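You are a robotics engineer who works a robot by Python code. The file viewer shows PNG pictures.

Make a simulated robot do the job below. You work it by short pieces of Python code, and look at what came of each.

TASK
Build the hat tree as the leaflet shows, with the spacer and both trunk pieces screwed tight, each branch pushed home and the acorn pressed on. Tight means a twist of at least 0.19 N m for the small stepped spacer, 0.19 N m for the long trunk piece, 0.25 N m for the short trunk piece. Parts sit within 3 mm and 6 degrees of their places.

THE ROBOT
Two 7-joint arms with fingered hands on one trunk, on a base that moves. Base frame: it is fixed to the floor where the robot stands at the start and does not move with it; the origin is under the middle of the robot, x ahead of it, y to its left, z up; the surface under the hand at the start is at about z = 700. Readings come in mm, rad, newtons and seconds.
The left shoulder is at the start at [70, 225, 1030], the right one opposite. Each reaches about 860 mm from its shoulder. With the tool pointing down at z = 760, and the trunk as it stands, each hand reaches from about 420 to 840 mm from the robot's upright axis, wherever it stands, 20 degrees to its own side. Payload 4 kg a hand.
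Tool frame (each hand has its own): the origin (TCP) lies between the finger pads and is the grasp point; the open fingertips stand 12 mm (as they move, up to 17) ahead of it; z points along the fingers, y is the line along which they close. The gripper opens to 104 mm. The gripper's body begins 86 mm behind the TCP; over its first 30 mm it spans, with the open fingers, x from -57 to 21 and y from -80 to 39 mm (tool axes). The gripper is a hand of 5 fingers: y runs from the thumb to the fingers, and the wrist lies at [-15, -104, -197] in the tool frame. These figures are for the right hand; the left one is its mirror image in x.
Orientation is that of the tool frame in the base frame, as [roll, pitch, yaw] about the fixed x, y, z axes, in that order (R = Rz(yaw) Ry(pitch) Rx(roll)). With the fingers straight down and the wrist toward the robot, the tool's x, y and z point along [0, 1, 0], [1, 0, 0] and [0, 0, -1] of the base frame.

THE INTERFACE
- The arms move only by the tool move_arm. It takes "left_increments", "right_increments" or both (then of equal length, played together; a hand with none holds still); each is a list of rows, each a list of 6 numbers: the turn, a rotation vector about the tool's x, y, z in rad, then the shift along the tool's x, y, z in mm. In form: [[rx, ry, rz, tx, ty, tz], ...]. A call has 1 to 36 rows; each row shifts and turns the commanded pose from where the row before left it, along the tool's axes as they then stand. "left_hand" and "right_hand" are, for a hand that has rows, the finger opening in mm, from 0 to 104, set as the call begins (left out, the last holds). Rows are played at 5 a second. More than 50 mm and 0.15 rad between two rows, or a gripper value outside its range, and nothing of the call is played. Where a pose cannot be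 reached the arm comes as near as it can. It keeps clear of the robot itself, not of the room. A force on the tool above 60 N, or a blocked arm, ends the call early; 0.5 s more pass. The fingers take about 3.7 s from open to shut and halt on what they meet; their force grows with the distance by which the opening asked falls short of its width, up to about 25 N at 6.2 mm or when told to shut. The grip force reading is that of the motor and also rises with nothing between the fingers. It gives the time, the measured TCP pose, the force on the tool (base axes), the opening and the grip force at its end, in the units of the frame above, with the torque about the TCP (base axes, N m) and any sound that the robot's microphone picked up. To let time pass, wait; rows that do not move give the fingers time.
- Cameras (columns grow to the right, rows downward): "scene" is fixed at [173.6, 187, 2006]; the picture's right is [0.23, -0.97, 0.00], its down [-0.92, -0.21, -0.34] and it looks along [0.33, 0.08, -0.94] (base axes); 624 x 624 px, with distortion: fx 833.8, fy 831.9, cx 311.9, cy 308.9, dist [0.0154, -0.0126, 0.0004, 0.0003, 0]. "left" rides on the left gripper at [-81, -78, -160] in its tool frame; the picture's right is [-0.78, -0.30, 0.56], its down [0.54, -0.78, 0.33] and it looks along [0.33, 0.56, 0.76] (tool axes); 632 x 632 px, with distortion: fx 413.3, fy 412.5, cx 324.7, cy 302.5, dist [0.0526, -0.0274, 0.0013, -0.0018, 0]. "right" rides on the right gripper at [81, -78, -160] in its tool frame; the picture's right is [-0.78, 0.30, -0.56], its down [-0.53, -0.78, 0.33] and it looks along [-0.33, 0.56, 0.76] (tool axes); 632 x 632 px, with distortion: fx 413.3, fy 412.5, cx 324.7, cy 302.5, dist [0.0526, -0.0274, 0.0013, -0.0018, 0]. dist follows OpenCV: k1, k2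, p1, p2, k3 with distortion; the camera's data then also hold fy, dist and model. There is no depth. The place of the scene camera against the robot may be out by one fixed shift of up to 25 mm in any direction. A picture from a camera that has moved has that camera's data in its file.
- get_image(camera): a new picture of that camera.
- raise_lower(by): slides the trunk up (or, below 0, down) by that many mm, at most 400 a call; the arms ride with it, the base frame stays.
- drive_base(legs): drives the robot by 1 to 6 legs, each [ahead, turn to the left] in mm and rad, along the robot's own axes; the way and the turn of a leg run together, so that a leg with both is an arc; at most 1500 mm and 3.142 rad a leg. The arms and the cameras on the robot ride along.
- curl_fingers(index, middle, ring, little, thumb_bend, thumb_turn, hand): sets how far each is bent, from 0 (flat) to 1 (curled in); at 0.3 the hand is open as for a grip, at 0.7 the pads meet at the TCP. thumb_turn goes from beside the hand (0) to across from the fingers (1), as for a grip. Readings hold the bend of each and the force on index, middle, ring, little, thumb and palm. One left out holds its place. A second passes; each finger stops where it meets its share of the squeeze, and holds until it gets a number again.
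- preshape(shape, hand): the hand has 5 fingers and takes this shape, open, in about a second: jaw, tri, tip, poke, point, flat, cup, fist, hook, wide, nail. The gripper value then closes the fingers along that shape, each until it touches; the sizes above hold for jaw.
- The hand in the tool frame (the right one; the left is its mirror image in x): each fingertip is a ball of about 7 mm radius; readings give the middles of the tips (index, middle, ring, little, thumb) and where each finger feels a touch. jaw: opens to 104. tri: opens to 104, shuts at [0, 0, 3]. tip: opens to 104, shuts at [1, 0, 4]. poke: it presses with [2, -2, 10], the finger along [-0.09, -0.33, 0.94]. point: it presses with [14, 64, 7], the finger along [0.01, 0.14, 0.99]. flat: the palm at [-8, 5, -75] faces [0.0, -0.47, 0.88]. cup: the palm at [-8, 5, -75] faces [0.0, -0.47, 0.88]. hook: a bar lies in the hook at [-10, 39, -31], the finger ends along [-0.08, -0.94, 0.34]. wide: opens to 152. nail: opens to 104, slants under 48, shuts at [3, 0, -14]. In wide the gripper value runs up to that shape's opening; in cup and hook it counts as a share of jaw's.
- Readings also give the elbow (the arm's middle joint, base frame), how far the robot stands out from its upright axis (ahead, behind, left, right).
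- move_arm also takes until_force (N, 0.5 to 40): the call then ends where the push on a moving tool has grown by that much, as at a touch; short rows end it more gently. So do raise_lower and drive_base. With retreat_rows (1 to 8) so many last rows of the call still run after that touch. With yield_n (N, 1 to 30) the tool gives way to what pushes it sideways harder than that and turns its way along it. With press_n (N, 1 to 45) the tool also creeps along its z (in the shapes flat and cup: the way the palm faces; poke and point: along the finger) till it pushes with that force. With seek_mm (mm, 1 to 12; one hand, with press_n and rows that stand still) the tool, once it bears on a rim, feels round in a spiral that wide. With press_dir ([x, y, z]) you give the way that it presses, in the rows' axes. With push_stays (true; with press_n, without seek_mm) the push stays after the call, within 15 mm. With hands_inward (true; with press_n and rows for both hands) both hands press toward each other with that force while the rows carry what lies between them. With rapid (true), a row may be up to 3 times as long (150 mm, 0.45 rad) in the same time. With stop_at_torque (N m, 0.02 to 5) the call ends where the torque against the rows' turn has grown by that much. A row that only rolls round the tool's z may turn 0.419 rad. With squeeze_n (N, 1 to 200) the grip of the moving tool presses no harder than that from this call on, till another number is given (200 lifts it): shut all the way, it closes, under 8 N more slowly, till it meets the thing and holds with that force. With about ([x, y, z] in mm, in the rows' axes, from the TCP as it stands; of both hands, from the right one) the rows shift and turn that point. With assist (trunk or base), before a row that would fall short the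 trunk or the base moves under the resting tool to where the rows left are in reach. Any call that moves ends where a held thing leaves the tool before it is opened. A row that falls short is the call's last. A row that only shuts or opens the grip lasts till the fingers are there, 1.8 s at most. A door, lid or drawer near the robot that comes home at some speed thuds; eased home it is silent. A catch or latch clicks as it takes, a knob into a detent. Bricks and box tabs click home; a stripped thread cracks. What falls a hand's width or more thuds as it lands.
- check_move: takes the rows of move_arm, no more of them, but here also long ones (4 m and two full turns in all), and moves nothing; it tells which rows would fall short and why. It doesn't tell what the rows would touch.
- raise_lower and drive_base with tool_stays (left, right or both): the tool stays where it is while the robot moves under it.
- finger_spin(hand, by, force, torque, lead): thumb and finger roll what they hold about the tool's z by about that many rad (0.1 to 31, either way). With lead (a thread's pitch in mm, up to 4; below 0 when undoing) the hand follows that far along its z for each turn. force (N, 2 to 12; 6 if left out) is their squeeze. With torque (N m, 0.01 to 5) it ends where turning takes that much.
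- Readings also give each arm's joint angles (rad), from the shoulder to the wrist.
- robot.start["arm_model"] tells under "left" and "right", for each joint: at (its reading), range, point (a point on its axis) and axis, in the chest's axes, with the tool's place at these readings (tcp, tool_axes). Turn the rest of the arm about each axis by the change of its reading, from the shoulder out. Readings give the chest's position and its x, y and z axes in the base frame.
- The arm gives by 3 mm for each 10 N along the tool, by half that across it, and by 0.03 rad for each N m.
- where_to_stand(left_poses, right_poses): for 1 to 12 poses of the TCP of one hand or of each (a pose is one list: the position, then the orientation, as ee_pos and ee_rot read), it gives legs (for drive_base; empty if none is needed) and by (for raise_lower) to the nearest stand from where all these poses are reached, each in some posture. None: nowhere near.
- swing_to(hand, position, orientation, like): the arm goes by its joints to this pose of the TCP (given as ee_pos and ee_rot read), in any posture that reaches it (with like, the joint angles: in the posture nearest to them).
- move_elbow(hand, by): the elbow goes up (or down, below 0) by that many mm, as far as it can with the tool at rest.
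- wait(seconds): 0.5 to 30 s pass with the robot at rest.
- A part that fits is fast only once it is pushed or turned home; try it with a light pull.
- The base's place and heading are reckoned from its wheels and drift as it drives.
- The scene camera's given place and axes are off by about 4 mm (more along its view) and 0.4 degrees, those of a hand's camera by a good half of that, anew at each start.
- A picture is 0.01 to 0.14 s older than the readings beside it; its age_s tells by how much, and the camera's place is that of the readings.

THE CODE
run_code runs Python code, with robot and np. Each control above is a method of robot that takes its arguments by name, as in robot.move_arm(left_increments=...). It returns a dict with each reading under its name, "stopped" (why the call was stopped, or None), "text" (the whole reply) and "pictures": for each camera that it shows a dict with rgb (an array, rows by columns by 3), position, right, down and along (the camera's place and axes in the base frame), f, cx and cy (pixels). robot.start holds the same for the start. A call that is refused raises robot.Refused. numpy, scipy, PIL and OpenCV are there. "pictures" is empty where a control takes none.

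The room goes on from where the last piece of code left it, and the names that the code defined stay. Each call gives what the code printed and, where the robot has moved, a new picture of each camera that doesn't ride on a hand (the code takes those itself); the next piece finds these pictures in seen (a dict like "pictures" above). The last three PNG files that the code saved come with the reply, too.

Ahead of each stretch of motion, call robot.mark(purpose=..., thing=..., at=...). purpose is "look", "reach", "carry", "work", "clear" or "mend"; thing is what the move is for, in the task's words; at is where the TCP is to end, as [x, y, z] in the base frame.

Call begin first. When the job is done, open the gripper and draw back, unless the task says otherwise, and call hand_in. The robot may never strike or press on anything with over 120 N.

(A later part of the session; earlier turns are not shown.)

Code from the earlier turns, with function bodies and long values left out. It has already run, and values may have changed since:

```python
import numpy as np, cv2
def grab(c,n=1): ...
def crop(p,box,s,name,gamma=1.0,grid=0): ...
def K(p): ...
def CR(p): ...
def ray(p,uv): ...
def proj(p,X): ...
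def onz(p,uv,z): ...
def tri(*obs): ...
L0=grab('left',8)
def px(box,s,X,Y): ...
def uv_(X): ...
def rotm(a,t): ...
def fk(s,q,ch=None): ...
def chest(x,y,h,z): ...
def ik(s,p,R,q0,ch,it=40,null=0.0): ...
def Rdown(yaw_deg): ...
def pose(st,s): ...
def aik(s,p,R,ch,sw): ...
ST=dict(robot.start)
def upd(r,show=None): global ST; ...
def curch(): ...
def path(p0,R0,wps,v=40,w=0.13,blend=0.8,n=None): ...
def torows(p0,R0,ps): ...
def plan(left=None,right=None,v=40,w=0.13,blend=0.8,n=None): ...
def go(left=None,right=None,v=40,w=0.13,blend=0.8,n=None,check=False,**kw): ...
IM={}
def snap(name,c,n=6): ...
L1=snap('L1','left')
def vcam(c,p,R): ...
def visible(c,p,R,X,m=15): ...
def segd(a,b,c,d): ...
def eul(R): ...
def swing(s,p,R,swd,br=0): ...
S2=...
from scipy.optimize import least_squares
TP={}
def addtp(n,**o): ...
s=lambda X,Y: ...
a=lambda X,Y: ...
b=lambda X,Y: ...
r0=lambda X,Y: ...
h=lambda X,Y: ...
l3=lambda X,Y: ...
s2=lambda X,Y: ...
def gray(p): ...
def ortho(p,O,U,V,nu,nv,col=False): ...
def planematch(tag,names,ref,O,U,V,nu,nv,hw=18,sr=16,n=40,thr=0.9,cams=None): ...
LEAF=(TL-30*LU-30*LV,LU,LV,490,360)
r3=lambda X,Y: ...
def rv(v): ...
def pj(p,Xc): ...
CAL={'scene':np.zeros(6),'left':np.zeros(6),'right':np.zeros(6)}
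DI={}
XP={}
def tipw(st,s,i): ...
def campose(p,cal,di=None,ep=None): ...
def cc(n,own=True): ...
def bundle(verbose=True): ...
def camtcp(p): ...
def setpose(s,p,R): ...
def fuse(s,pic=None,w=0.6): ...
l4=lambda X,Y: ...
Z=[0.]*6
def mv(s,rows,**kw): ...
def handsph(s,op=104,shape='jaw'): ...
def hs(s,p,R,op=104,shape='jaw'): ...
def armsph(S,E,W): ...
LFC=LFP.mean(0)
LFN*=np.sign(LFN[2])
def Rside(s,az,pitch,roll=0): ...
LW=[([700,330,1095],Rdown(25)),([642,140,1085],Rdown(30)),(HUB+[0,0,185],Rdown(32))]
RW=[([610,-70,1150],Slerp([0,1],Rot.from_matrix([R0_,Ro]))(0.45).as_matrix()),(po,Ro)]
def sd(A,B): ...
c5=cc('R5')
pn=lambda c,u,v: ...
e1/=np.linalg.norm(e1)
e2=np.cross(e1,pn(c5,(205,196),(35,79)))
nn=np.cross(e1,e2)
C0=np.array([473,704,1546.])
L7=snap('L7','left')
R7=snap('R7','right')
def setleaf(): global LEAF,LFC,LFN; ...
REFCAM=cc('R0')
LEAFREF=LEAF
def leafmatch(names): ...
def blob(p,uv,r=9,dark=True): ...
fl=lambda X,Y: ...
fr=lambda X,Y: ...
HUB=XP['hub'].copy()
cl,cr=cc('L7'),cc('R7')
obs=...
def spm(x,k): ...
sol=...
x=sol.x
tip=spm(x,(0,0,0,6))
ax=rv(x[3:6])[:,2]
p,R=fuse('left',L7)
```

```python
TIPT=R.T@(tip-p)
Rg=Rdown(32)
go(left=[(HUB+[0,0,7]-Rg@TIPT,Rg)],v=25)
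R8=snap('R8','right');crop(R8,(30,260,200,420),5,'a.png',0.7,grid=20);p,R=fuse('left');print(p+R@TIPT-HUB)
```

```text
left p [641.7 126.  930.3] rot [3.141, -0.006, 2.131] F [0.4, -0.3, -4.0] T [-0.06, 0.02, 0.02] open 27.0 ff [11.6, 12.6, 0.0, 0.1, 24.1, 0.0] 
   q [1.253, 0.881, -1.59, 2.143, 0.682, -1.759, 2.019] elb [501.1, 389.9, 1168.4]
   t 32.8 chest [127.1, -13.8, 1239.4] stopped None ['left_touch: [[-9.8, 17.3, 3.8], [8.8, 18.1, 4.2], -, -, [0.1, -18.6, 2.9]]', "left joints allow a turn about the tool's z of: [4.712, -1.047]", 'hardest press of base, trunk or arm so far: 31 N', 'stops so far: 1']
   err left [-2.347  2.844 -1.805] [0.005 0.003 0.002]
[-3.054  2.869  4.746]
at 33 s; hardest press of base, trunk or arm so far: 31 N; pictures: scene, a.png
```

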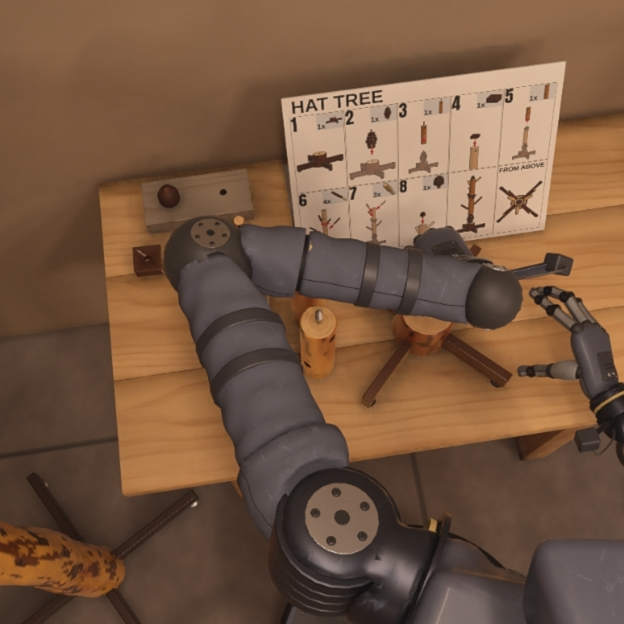

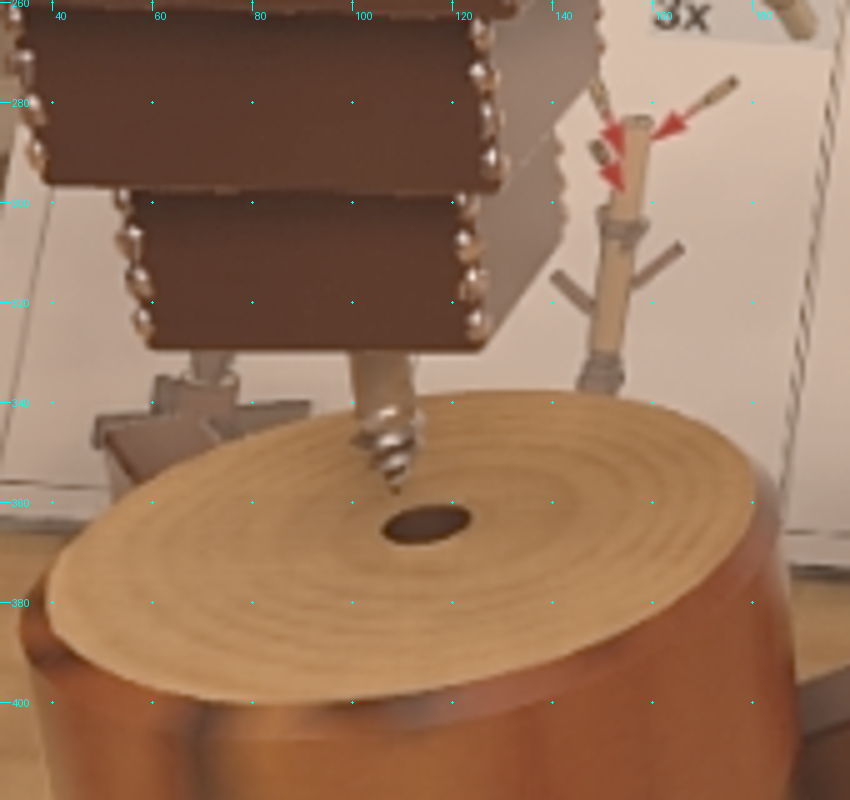

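```python
def wrow(s,d,rot=(0,0,0)):
    R=pose(ST,s)[1];return list(np.r_[R.T@np.array(rot,float),R.T@np.array(d,float)])
mv('left',[wrow('left',[2.7,-2.4,0])]+[wrow('left',[0,0,-3])]*11,until_force=6)
R8=snap('R8','right');crop(R8,(30,260,200,420),5,'a.png',0.7,grid=20);p,R=fuse('left');print(p+R@TIPT-HUB)
```

```text
left p [643.6 124.1 911.9] rot [-3.141, -0.007, 2.132] F [-0.8, 2.3, -1.5] T [0.0, 0.05, 0.0] open 27.5 ff [12.5, 12.4, 0.0, 0.0, 24.8, 0.0] 
   q [1.23, 0.864, -1.621, 2.107, 0.648, -1.726, 2.037] elb [500.6, 383.0, 1160.8]
   t 35.3 chest [126.8, -12.2, 1240.0] stopped stopped in row 10 (left hand): the force on the tool changed by as much as was asked; the commanded pose now lies on the row's line, as far along as the tool got ['left_touch: [[-8.1, 16.8, 3.2], [8.2, 18.4, 3.7], -, -, [0.9, -19.8, 3.3]]', "left joints allow a turn about the tool's z of: [4.712, -1.047]", 'hardest press of base, trunk or arm so far: 31 N', 'stops so far: 1', "stopped in row 10 (left hand): the force on the tool changed by as much as was asked; the commanded pose now lies on the row's line, as far along as the tool got"]
[ -1.626   1.033 -13.001]
at 35 s; hardest press of base, trunk or arm so far: 31 N; pictures: scene, a.png
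```

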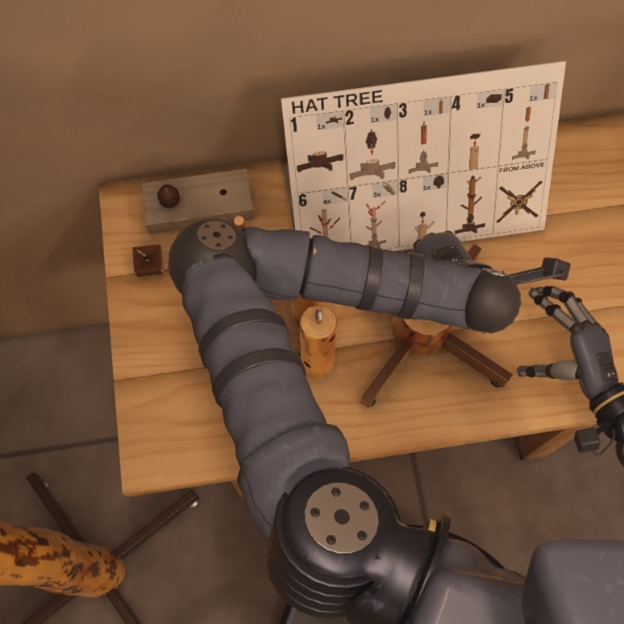

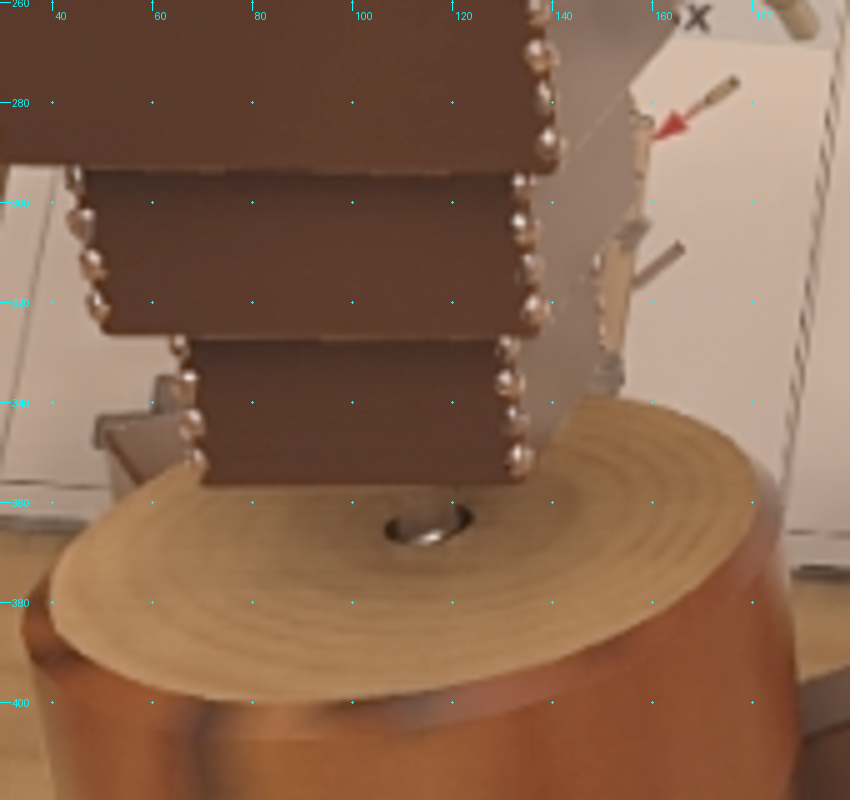

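```python
robot.mark(purpose='work',thing='small stepped spacer',at=[643,124,897])
mv('left',[[0,0,1.5*np.pi/14,0,0,0.1]]*14+[Z,Z],press_n=3,stop_at_torque=0.25)
R8=snap('R8','right');crop(R8,(0,80,330,560),2.5,'a.png',0.7,grid=20);p,R=fuse('left');print(p+R@TIPT-HUB)
L8=snap('L8','left');crop(L8,(0,0,632,632),1.5,'b.png',0.7,grid=50)
```

```text
left p [644.2 123.1 909.6] rot [-3.14, -0.007, -2.579] F [-1.4, 4.3, -1.0] T [0.06, 0.05, 0.04] open 27.5 ff [13.0, 13.9, 0.1, 0.0, 21.4, 0.0] 
   q [1.4, 0.574, -1.728, 1.508, 1.546, -1.953, -2.979] elb [549.7, 293.1, 1187.7]
   t 38.6 chest [127.1, -11.8, 1240.0] stopped None ['left_mean force: [-1.69, 6.02, -1.22]', 'left_touch: [[-7.4, 19.1, 4.2], [8.8, 20.0, 3.4], -, -, [0.0, -16.5, 3.0]]', 'right_mean force: [-0.05, -0.31, 0.31]', "left joints allow a turn about the tool's z of: [0.0, -5.76]", 'hardest press of base, trunk or arm so far: 31 N', 'stops so far: 1']
[  0.     -1.636 -16.128]
at 39 s; hardest press of base, trunk or arm so far: 31 N; pictures: scene, a.png, b.png
```

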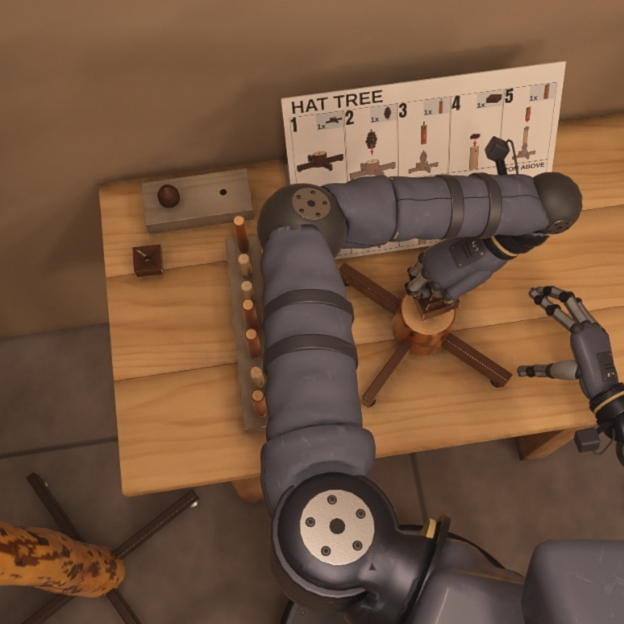

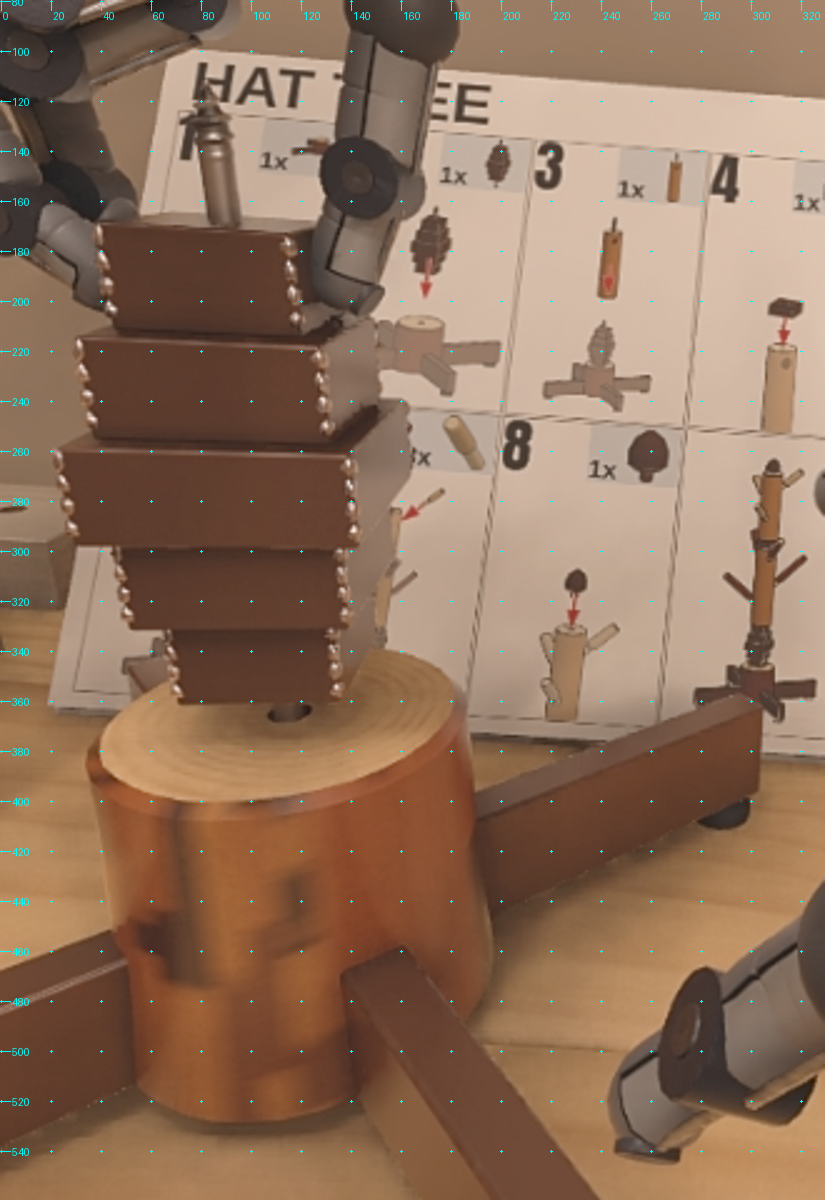

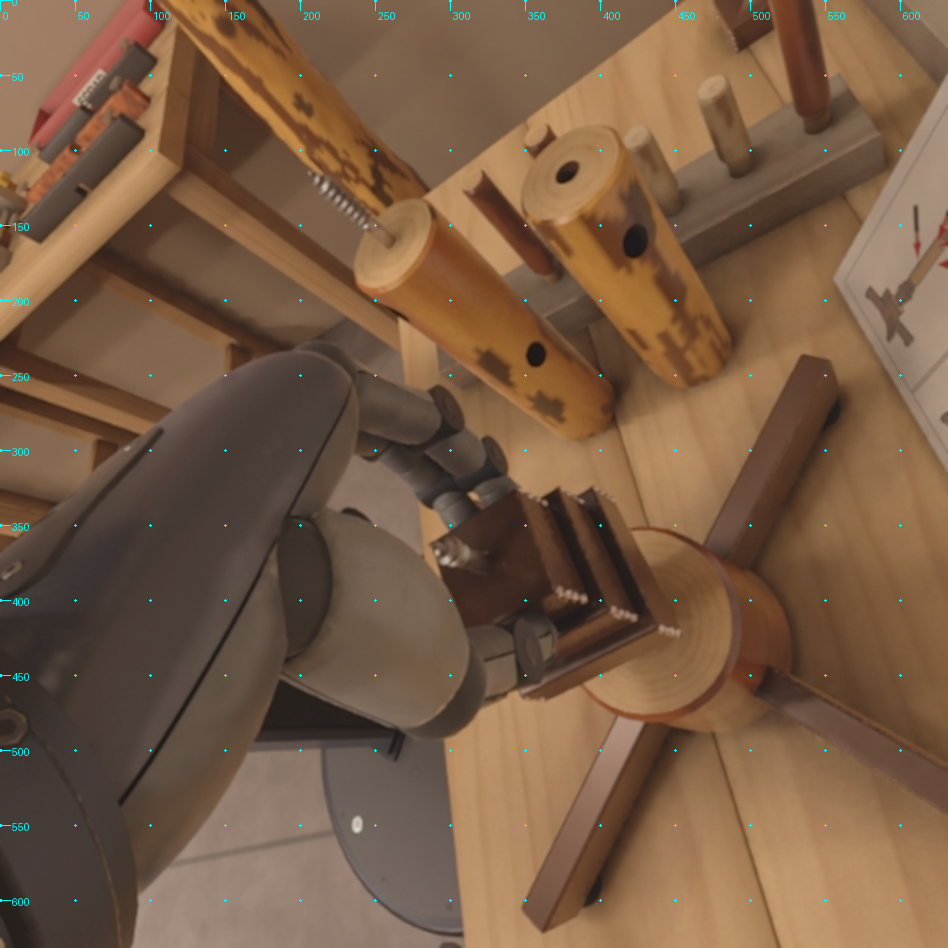

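```python
def meanF(s): return np.array(ST[s+'_mean force'])
def back(s,ang,op,shift=(0,0,0)):
    n=int(np.ceil(ang/0.39));R=pose(ST,s)[1];rows=[Z]
    for i in range(n):
        rows.append(list(np.r_[0,0,-ang/n,R.T@np.array(shift,float)/n]));R=R@rotm([0,0,1],-ang/n)
    return mv(s,rows,**{s+'_hand':op})
def stroke(s,ang,tq,step=0.3,press=3,lead=3.5):
    n=int(np.ceil(ang/step))
    return mv(s,[Z]+[[0,0,ang/n,0,0,0.5*lead*ang/n/6.283]]*n+[Z,Z],press_n=press,stop_at_torque=tq,**{s+'_hand':0})
IM['L8a']=IM['L8']
back('left',1.5*np.pi,68,(-0.3,1.0,0))
r=stroke('left',1.5*np.pi,0.22)
R8=snap('R8','right');crop(R8,(0,80,330,560),2.5,'a.png',0.7,grid=20);p,R=fuse('left');print(p+R@TIPT-HUB)
```

```text
left p [646.  124.5 907.3] rot [-3.14, 0.003, 2.128] F [0.7, -0.1, 0.3] T [0.03, 0.01, 0.0] open 69.5 ff [0.0, 0.1, 0.1, 0.0, 0.1, 0.0] 
   q [1.187, 0.871, -1.583, 2.105, 0.618, -1.723, 2.019] elb [499.3, 385.9, 1155.5]
   t 44.3 chest [126.9, -12.7, 1239.5] stopped None ["left joints allow a turn about the tool's z of: [4.712, -1.047]", 'hardest press of base, trunk or arm so far: 31 N', 'stops so far: 1']
left p [643.2 126.4 903.3] rot [3.135, -0.006, -2.583] F [-2.0, 2.9, 0.8] T [0.1, 0.1, 0.04] open 25.4 ff [12.7, 16.7, 0.0, 0.0, 23.1, 0.0] 
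   q [1.388, 0.574, -1.724, 1.501, 1.532, -1.953, -2.988] elb [550.0, 295.5, 1186.6]
   t 50.2 chest [126.5, -12.4, 1239.5] stopped None ['left_mean force: [-2.04, 3.99, 2.96]', 'left_touch: [[-9.1, 17.0, 3.8], [8.6, 16.6, 4.8], -, -, [0.8, -19.1, 3.4]]', 'right_mean force: [0.11, 0.46, -0.54]', "left joints allow a turn about the tool's z of: [0.0, -5.76]", 'hardest press of base, trunk or arm so far: 31 N', 'stops so far: 1']
[ -0.751   2.157 -21.315]
at 50 s; hardest press of base, trunk or arm so far: 31 N; pictures: scene, a.png
```

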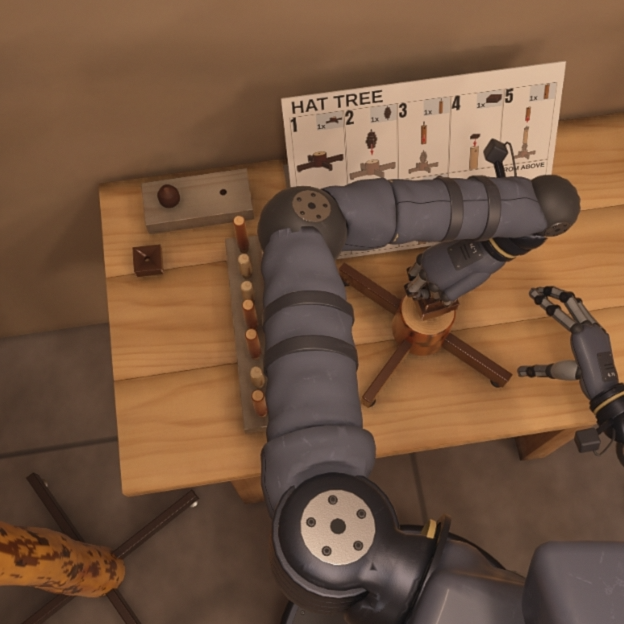

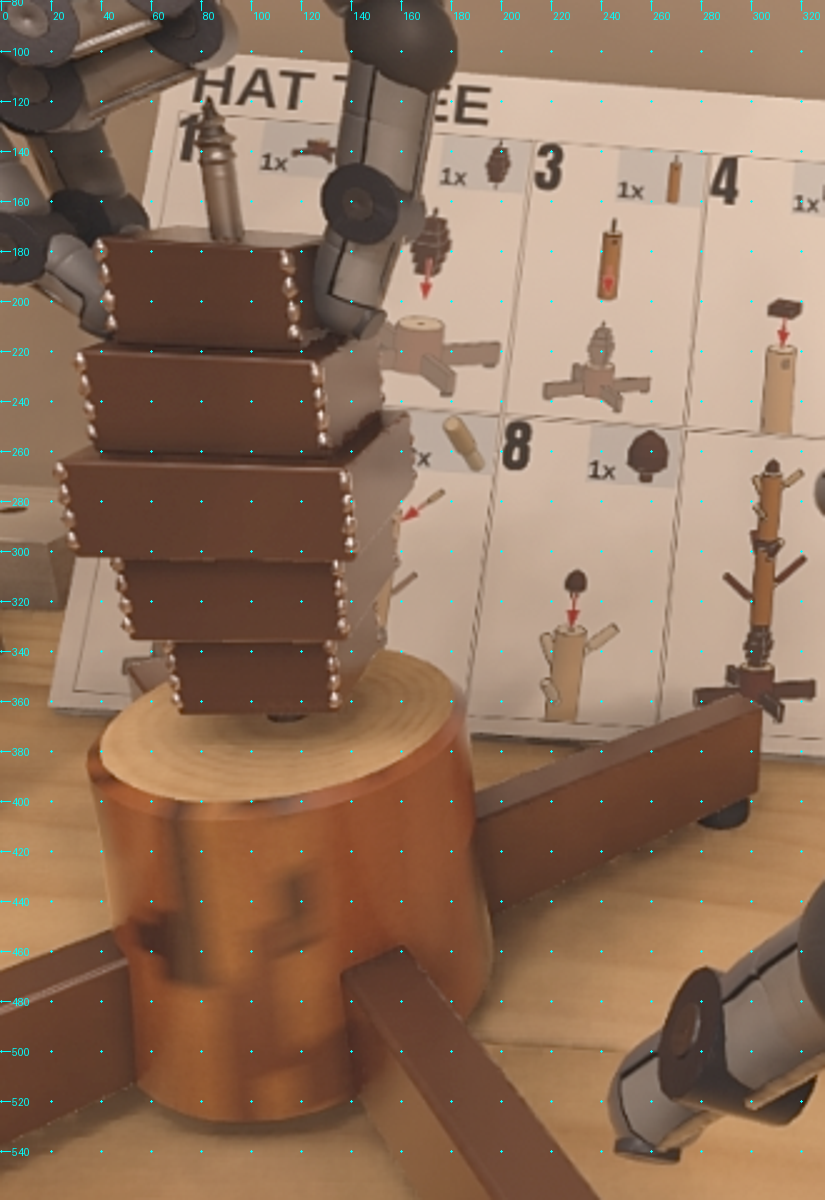

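```python
def onaxis(c,uv,xy=None):
    xy=HUB[:2] if xy is None else xy
    o,d=ray(c,uv);t=(xy-o[:2])@d[:2]/(d[:2]@d[:2]);return o+d*t
print(onaxis(cr,px((0,80),2.5,206,85)),onaxis(cr,px((0,80),2.5,208,97)))
for i in range(2):
    back('left',1.5*np.pi,68,(-0.5,0.3,3.0) if i==0 else (0,0,1.2))
    r=stroke('left',1.5*np.pi,0.22,lead=3)
    if r['stopped']: break
R8=snap('R8','right');crop(R8,(0,80,330,560),2.5,'a.png',0.7,grid=20);p,R=fuse('left');print(p+R@TIPT-HUB)
```

```text
[643.646 123.011 944.125] [643.692 122.974 941.846]
left p [643.9 124.3 906.9] rot [3.14, 0.003, 2.131] F [-0.2, 0.5, -0.3] T [-0.01, -0.03, 0.02] open 69.1 ff [0.0, 0.1, 0.0, 0.0, 0.1, 0.0] 
   q [1.169, 0.867, -1.564, 2.105, 0.609, -1.733, 2.012] elb [492.7, 384.1, 1152.3]
   t 55.0 chest [126.3, -12.4, 1239.2] stopped None ["left joints allow a turn about the tool's z of: [4.712, -1.047]", 'hardest press of base, trunk or arm so far: 31 N', 'stops so far: 1']
left p [643.2 127.5 903.2] rot [-3.14, -0.003, -2.578] F [0.0, 5.0, 3.6] T [0.08, 0.06, 0.07] open 26.8 ff [13.6, 14.6, 0.1, 0.0, 24.5, 0.1] 
   q [1.381, 0.578, -1.714, 1.506, 1.525, -1.955, -2.979] elb [549.5, 295.8, 1180.4]
   t 60.8 chest [126.3, -12.2, 1239.2] stopped None ['left_mean force: [-0.25, 5.8, 2.05]', 'left_touch: [[-8.3, 17.0, 3.0], [9.7, 16.5, 4.4], -, -, [0.4, -18.4, 3.3]]', 'right_mean force: [0.44, -0.06, -0.3]', "left joints allow a turn about the tool's z of: [0.0, -5.76]", 'hardest press of base, trunk or arm so far: 31 N', 'stops so far: 1']
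left p [643.8 124.7 903.7] rot [3.14, 0.004, 2.13] F [1.2, 0.0, -0.1] T [-0.02, 0.01, -0.02] open 69.4 ff [0.0, 0.0, 0.1, 0.0, 0.1, 0.0] 
   q [1.141, 0.869, -1.539, 2.103, 0.595, -1.735, 2.002] elb [493.4, 384.5, 1142.2]
   t 65.5 chest [126.2, -12.4, 1238.8] stopped None ["left joints allow a turn about the tool's z of: [4.712, -1.047]", 'hardest press of base, trunk or arm so far: 31 N', 'stops so far: 1']
left p [642.8 126.1 900.5] rot [3.135, -0.003, -2.581] F [-2.3, 3.5, 2.9] T [0.0, 0.01, 0.06] open 26.9 ff [13.0, 14.6, 0.0, 0.0, 23.3, 0.0] 
   q [1.37, 0.574, -1.709, 1.501, 1.517, -1.96, -2.985] elb [546.9, 297.3, 1178.7]
   t 71.2 chest [126.0, -12.5, 1238.8] stopped None ['left_mean force: [-1.93, 3.83, 2.1]', 'left_touch: [[-9.9, 16.6, 4.1], [9.3, 16.9, 4.6], -, -, [0.0, -18.9, 2.6]]', 'right_mean force: [0.08, -0.15, -0.16]', "left joints allow a turn about the tool's z of: [0.0, -5.76]", 'hardest press of base, trunk or arm so far: 31 N', 'stops so far: 1']
[ -1.163   0.827 -25.056]
at 71 s; hardest press of base, trunk or arm so far: 31 N; pictures: scene, a.png
```

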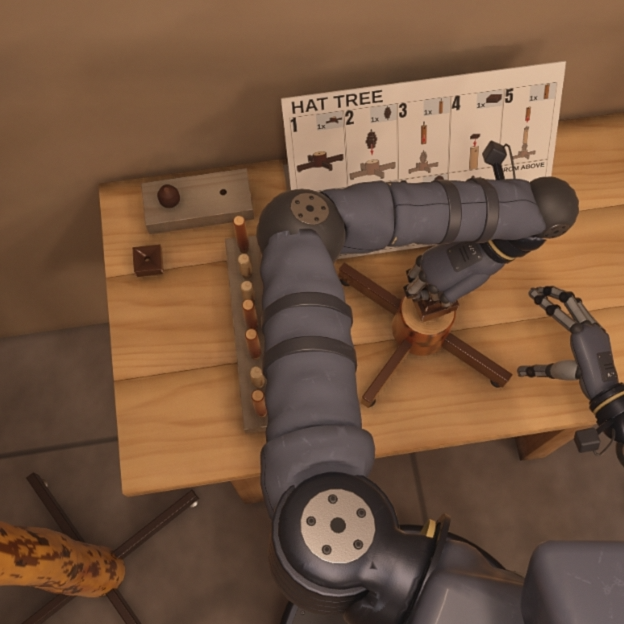

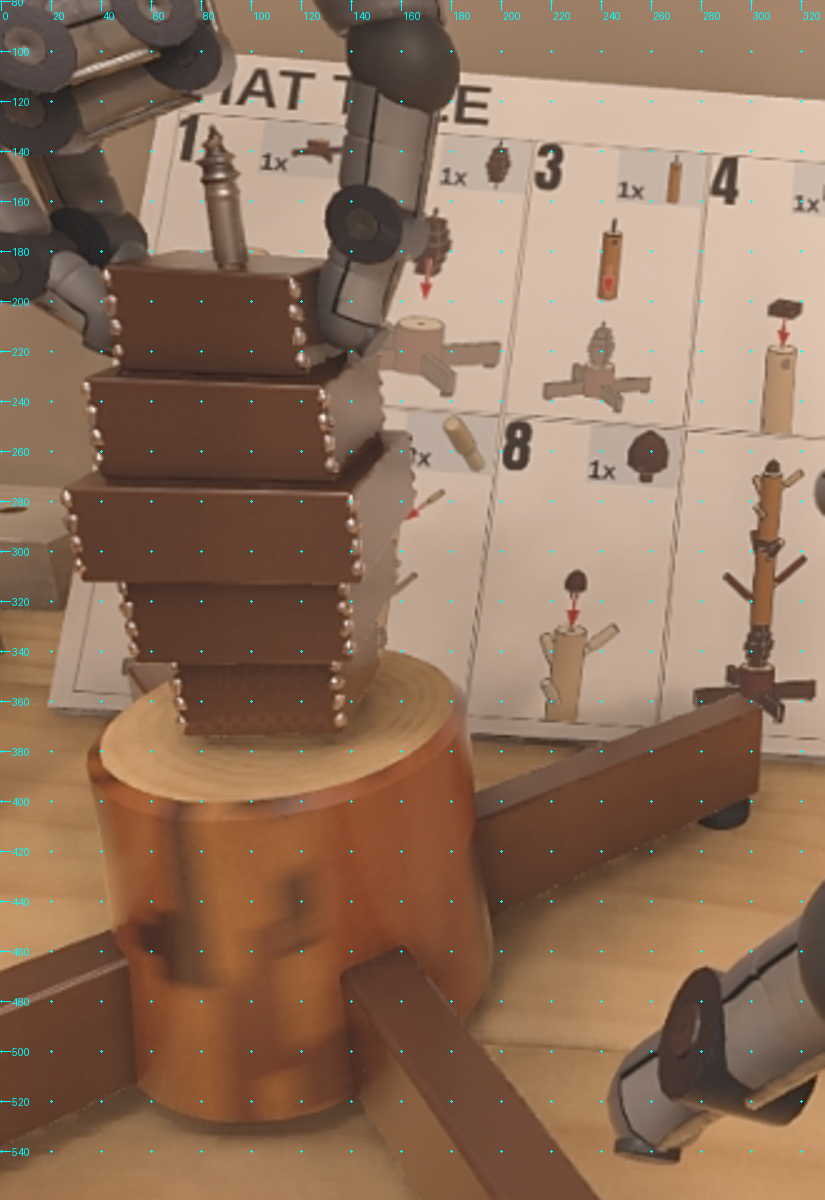

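```python
print(onaxis(cr,px((0,80),2.5,212,125)))
back('left',1.5*np.pi,68,(0,0,1.2))
r=stroke('left',1.5*np.pi,0.2,lead=3)
R8=snap('R8','right');crop(R8,(20,110,200,400),5,'a.png',0.7,grid=20)
```

```text
[643.707 122.962 936.445]
left p [643.8 123.5 900.9] rot [-3.139, 0.004, 2.13] F [0.3, 1.0, 0.5] T [-0.01, -0.03, -0.01] open 69.0 ff [0.0, 0.1, 0.0, 0.0, 0.1, 0.0] 
   q [1.148, 0.867, -1.555, 2.098, 0.597, -1.726, 2.007] elb [496.6, 386.4, 1145.5]
   t 75.9 chest [127.0, -12.3, 1237.4] stopped None ["left joints allow a turn about the tool's z of: [4.712, -1.047]", 'hardest press of base, trunk or arm so far: 31 N', 'stops so far: 1']
left p [643.2 127.1 896.6] rot [3.139, -0.003, -2.583] F [-0.8, 5.1, 3.2] T [0.08, 0.02, 0.06] open 26.4 ff [14.8, 14.4, 0.1, 0.0, 24.3, 0.0] 
   q [1.374, 0.572, -1.721, 1.497, 1.518, -1.948, -2.986] elb [549.0, 295.2, 1178.2]
   t 81.7 chest [127.2, -11.9, 1237.4] stopped None ['left_mean force: [-0.08, 5.64, 2.57]', 'left_touch: [[-9.6, 17.0, 4.4], [9.9, 16.3, 4.0], -, -, [1.1, -18.5, 2.8]]', 'right_mean force: [-0.34, -0.27, -0.5]', "left joints allow a turn about the tool's z of: [0.0, -5.76]", 'hardest press of base, trunk or arm so far: 31 N', 'stops so far: 1']
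at 82 s; hardest press of base, trunk or arm so far: 31 N; pictures: scene, a.png
```

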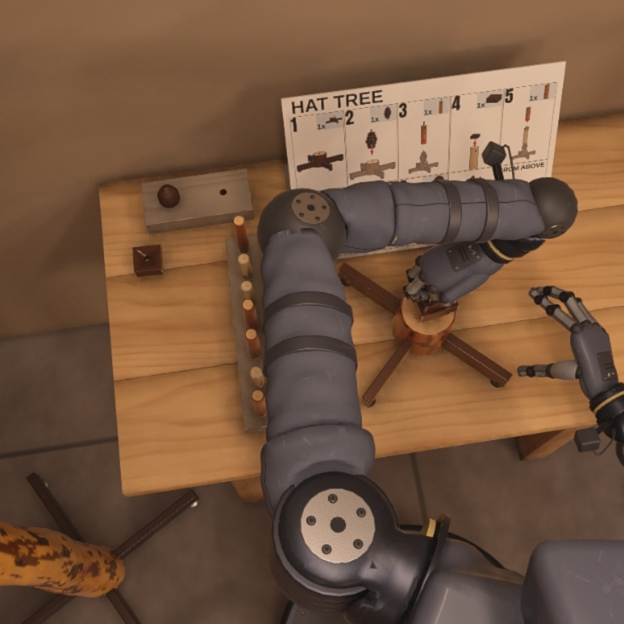

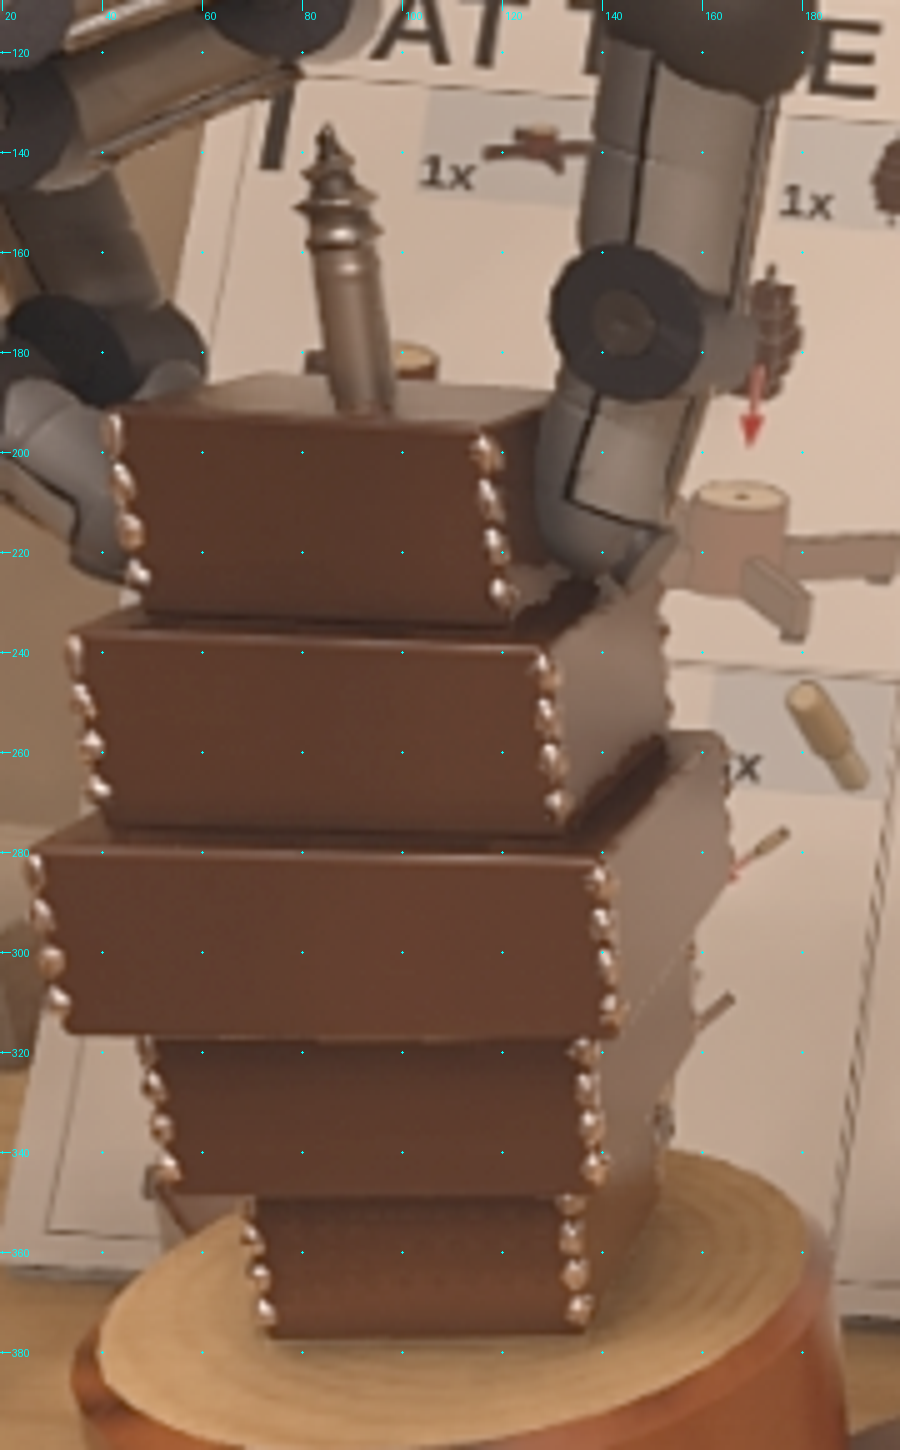

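```python
fr=lambda X,Y:px((20,110),5,X,Y)
def resect(name):
    """refine one picture's pose from the leaflet points"""
    leafmatch([name]);ks=[k for k in TP if name in TP[k] and k in XP];X=np.array([XP[k] for k in ks]);U=np.array([TP[k][name] for k in ks])
    def f(d):
        o,C=campose(IM[name],CAL,d);return np.r_[(pj(IM[name],(X-o)@C)-U).ravel()/0.3,d/([0.6]*3+[1.5]*3)]
    if len(ks): DI[name]=least_squares(f,np.zeros(6),loss='soft_l1').x;print(name,len(ks),DI[name].round(1))
    return cc(name)
c8=resect('R8')
print(onaxis(c8,fr(327,124)))
for sy,u in ((1,(271,1338)),(-1,(586,1333))):
    xy=HUB+rotm([0,0,1],0.55)@np.array([-17.7,17.7*sy,0]);print(onaxis(c8,fr(*u),xy[:2])-xy)
```

```text
lf {'R8': 27}
R8 27 [-0.5 -1.   0.5 -0.5 -1.7 -0.8]
[642.951 123.566 933.915]
[ 0.407 -0.271  1.577]
[ 0.109 -0.095  1.455]
at 82 s; hardest press of base, trunk or arm so far: 31 N; pictures: none, as the robot has not moved
```

```python
back('left',1.5*np.pi,68,(0,0,2.0))
r=mv('left',[Z]+[[0,0,0.28,0,0,0.05]]*6+[[0,0,0.11,0,0,0.02]]*27+[Z,Z],press_n=3,stop_at_torque=0.15,left_hand=0)
R8=snap('R8','right');crop(R8,(0,80,330,560),2.5,'a.png',0.7,grid=20)
```

```text
left p [643.2 124.5 899.7] rot [3.139, 0.0, 2.128] F [0.2, 0.0, 0.5] T [0.01, 0.01, 0.03] open 66.8 ff [0.1, 0.1, 0.0, 0.0, 0.0, 0.0] 
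   q [1.119, 0.864, -1.527, 2.096, 0.578, -1.738, 1.991] elb [495.1, 384.3, 1140.7]
   t 86.4 chest [127.1, -12.3, 1237.5] stopped None ["left joints allow a turn about the tool's z of: [4.712, -1.047]", 'hardest press of base, trunk or arm so far: 31 N', 'stops so far: 1']
left p [642.6 123.8 896.6] rot [3.141, 0.0, 0.563] F [-1.2, -2.1, 1.0] T [-0.07, -0.05, 0.11] open 27.4 ff [12.2, 13.6, 0.0, 0.0, 24.9, 0.0] 
   q [1.307, 1.197, -1.724, 1.969, 1.302, -0.6, 0.026] elb [432.2, 458.8, 1200.1]
   t 90.3 chest [125.4, -12.8, 1238.1] stopped stopped in row 9 (left hand): the torque grew by the amount asked; the commanded pose is now the measured one ['left_touch: [[-7.8, 18.6, 3.9], [8.5, 16.6, 4.3], -, -, [-1.3, -19.2, 2.1]]', "left joints allow a turn about the tool's z of: [3.142, -2.618]", 'hardest press of base, trunk or arm so far: 31 N', 'stops so far: 1', 'stopped in row 9 (left hand): the torque grew by the amount asked; the commanded pose is now the measured one']
at 90 s; hardest press of base, trunk or arm so far: 31 N; pictures: scene, a.png
```

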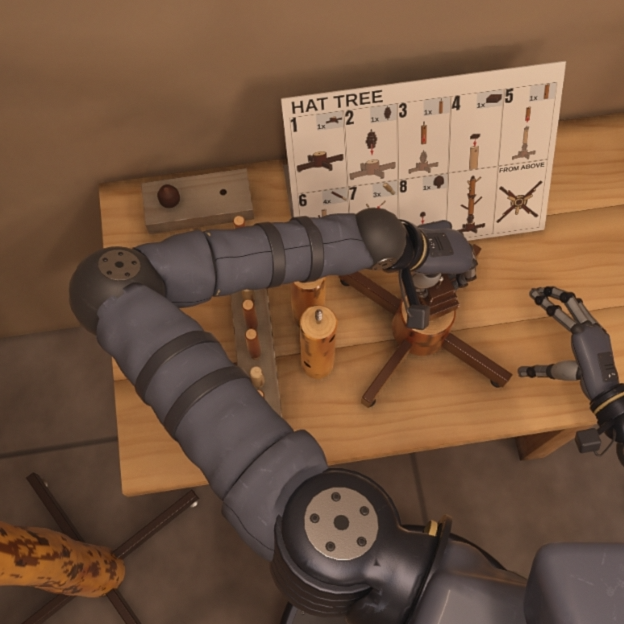

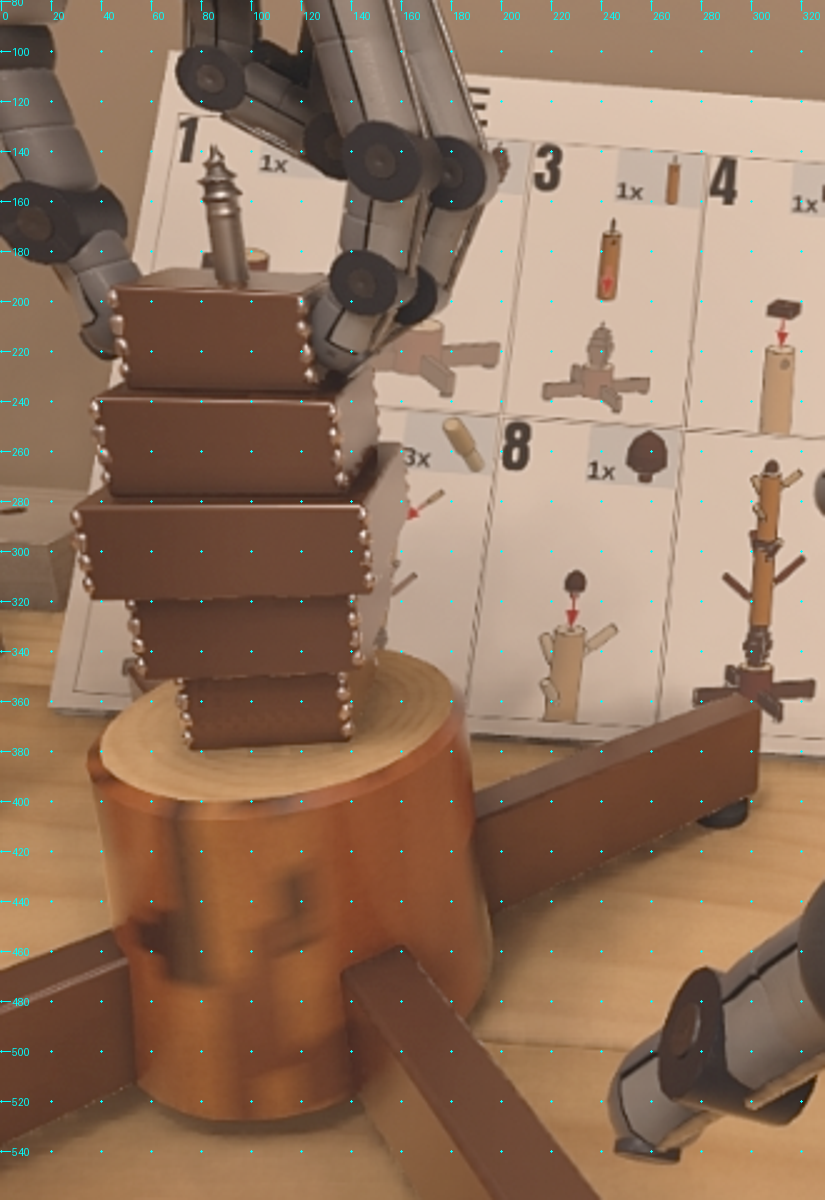

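```python
r=mv('left',[[0,0,0.04,0,0,0.02]]*34+[Z,Z],stop_at_torque=0.17)
R8=snap('R8','right');crop(R8,(0,80,330,560),2,'a.png',0.7,grid=20)
```

```text
left p [643.1 123.7 896.5] rot [-3.139, 0.0, 0.519] F [-0.8, -2.3, 1.0] T [-0.05, -0.04, 0.26] open 27.5 ff [13.1, 12.4, 0.0, 0.0, 25.2, 0.0] 
   q [1.311, 1.192, -1.723, 1.951, 1.37, -0.604, -0.068] elb [435.8, 460.3, 1203.0]
   t 91.3 chest [126.3, -13.9, 1238.3] stopped stopped in row 3 (left hand): the torque grew by the amount asked; the commanded pose is now the measured one ['left_touch: [[-8.2, 18.5, 3.8], [8.0, 15.9, 4.2], -, -, [-2.3, -19.3, 2.9]]', "left joints allow a turn about the tool's z of: [2.967, -2.793]", 'hardest press of base, trunk or arm so far: 31 N', 'stops so far: 1', 'stopped in row 3 (left hand): the torque grew by the amount asked; the commanded pose is now the measured one']
at 91 s; hardest press of base, trunk or arm so far: 31 N; pictures: scene, a.png
```

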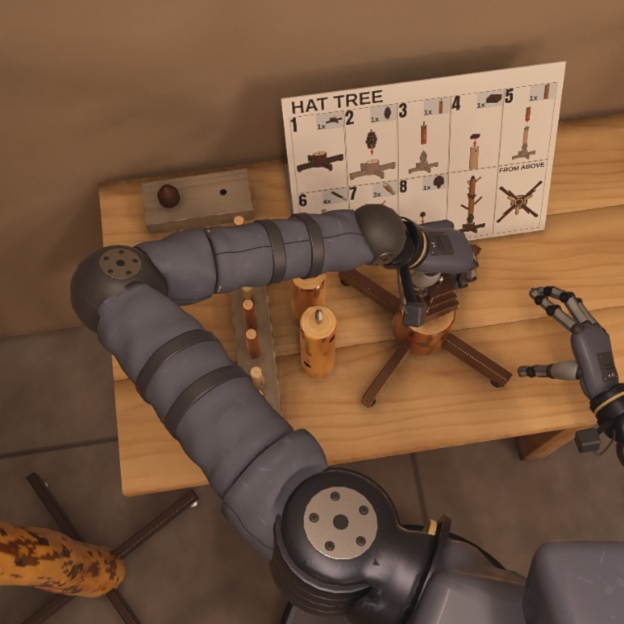

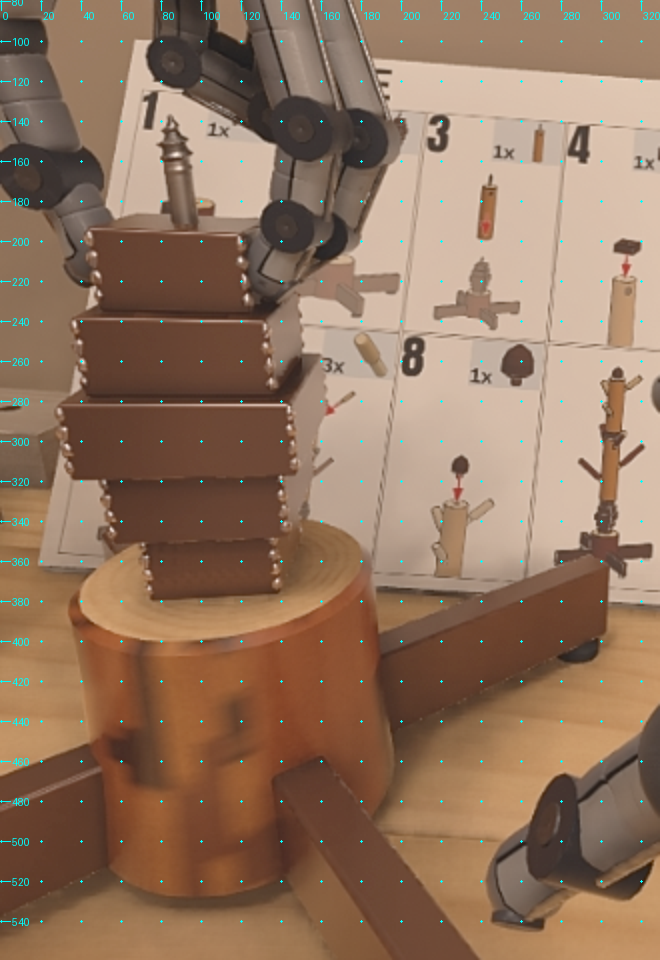

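```python
L9=snap('L9','left')
crop(IM['L8a'],(190,60,510,310),4.5,'a.png',0.7,grid=20);crop(L7,(140,450,380,580),5.5,'b.png',0.7,grid=20);crop(L1,(460,130,632,340),6,'c.png',0.7,grid=20)
```

```text
at 91 s; hardest press of base, trunk or arm so far: 31 N; pictures: a.png, b.png, c.png
```

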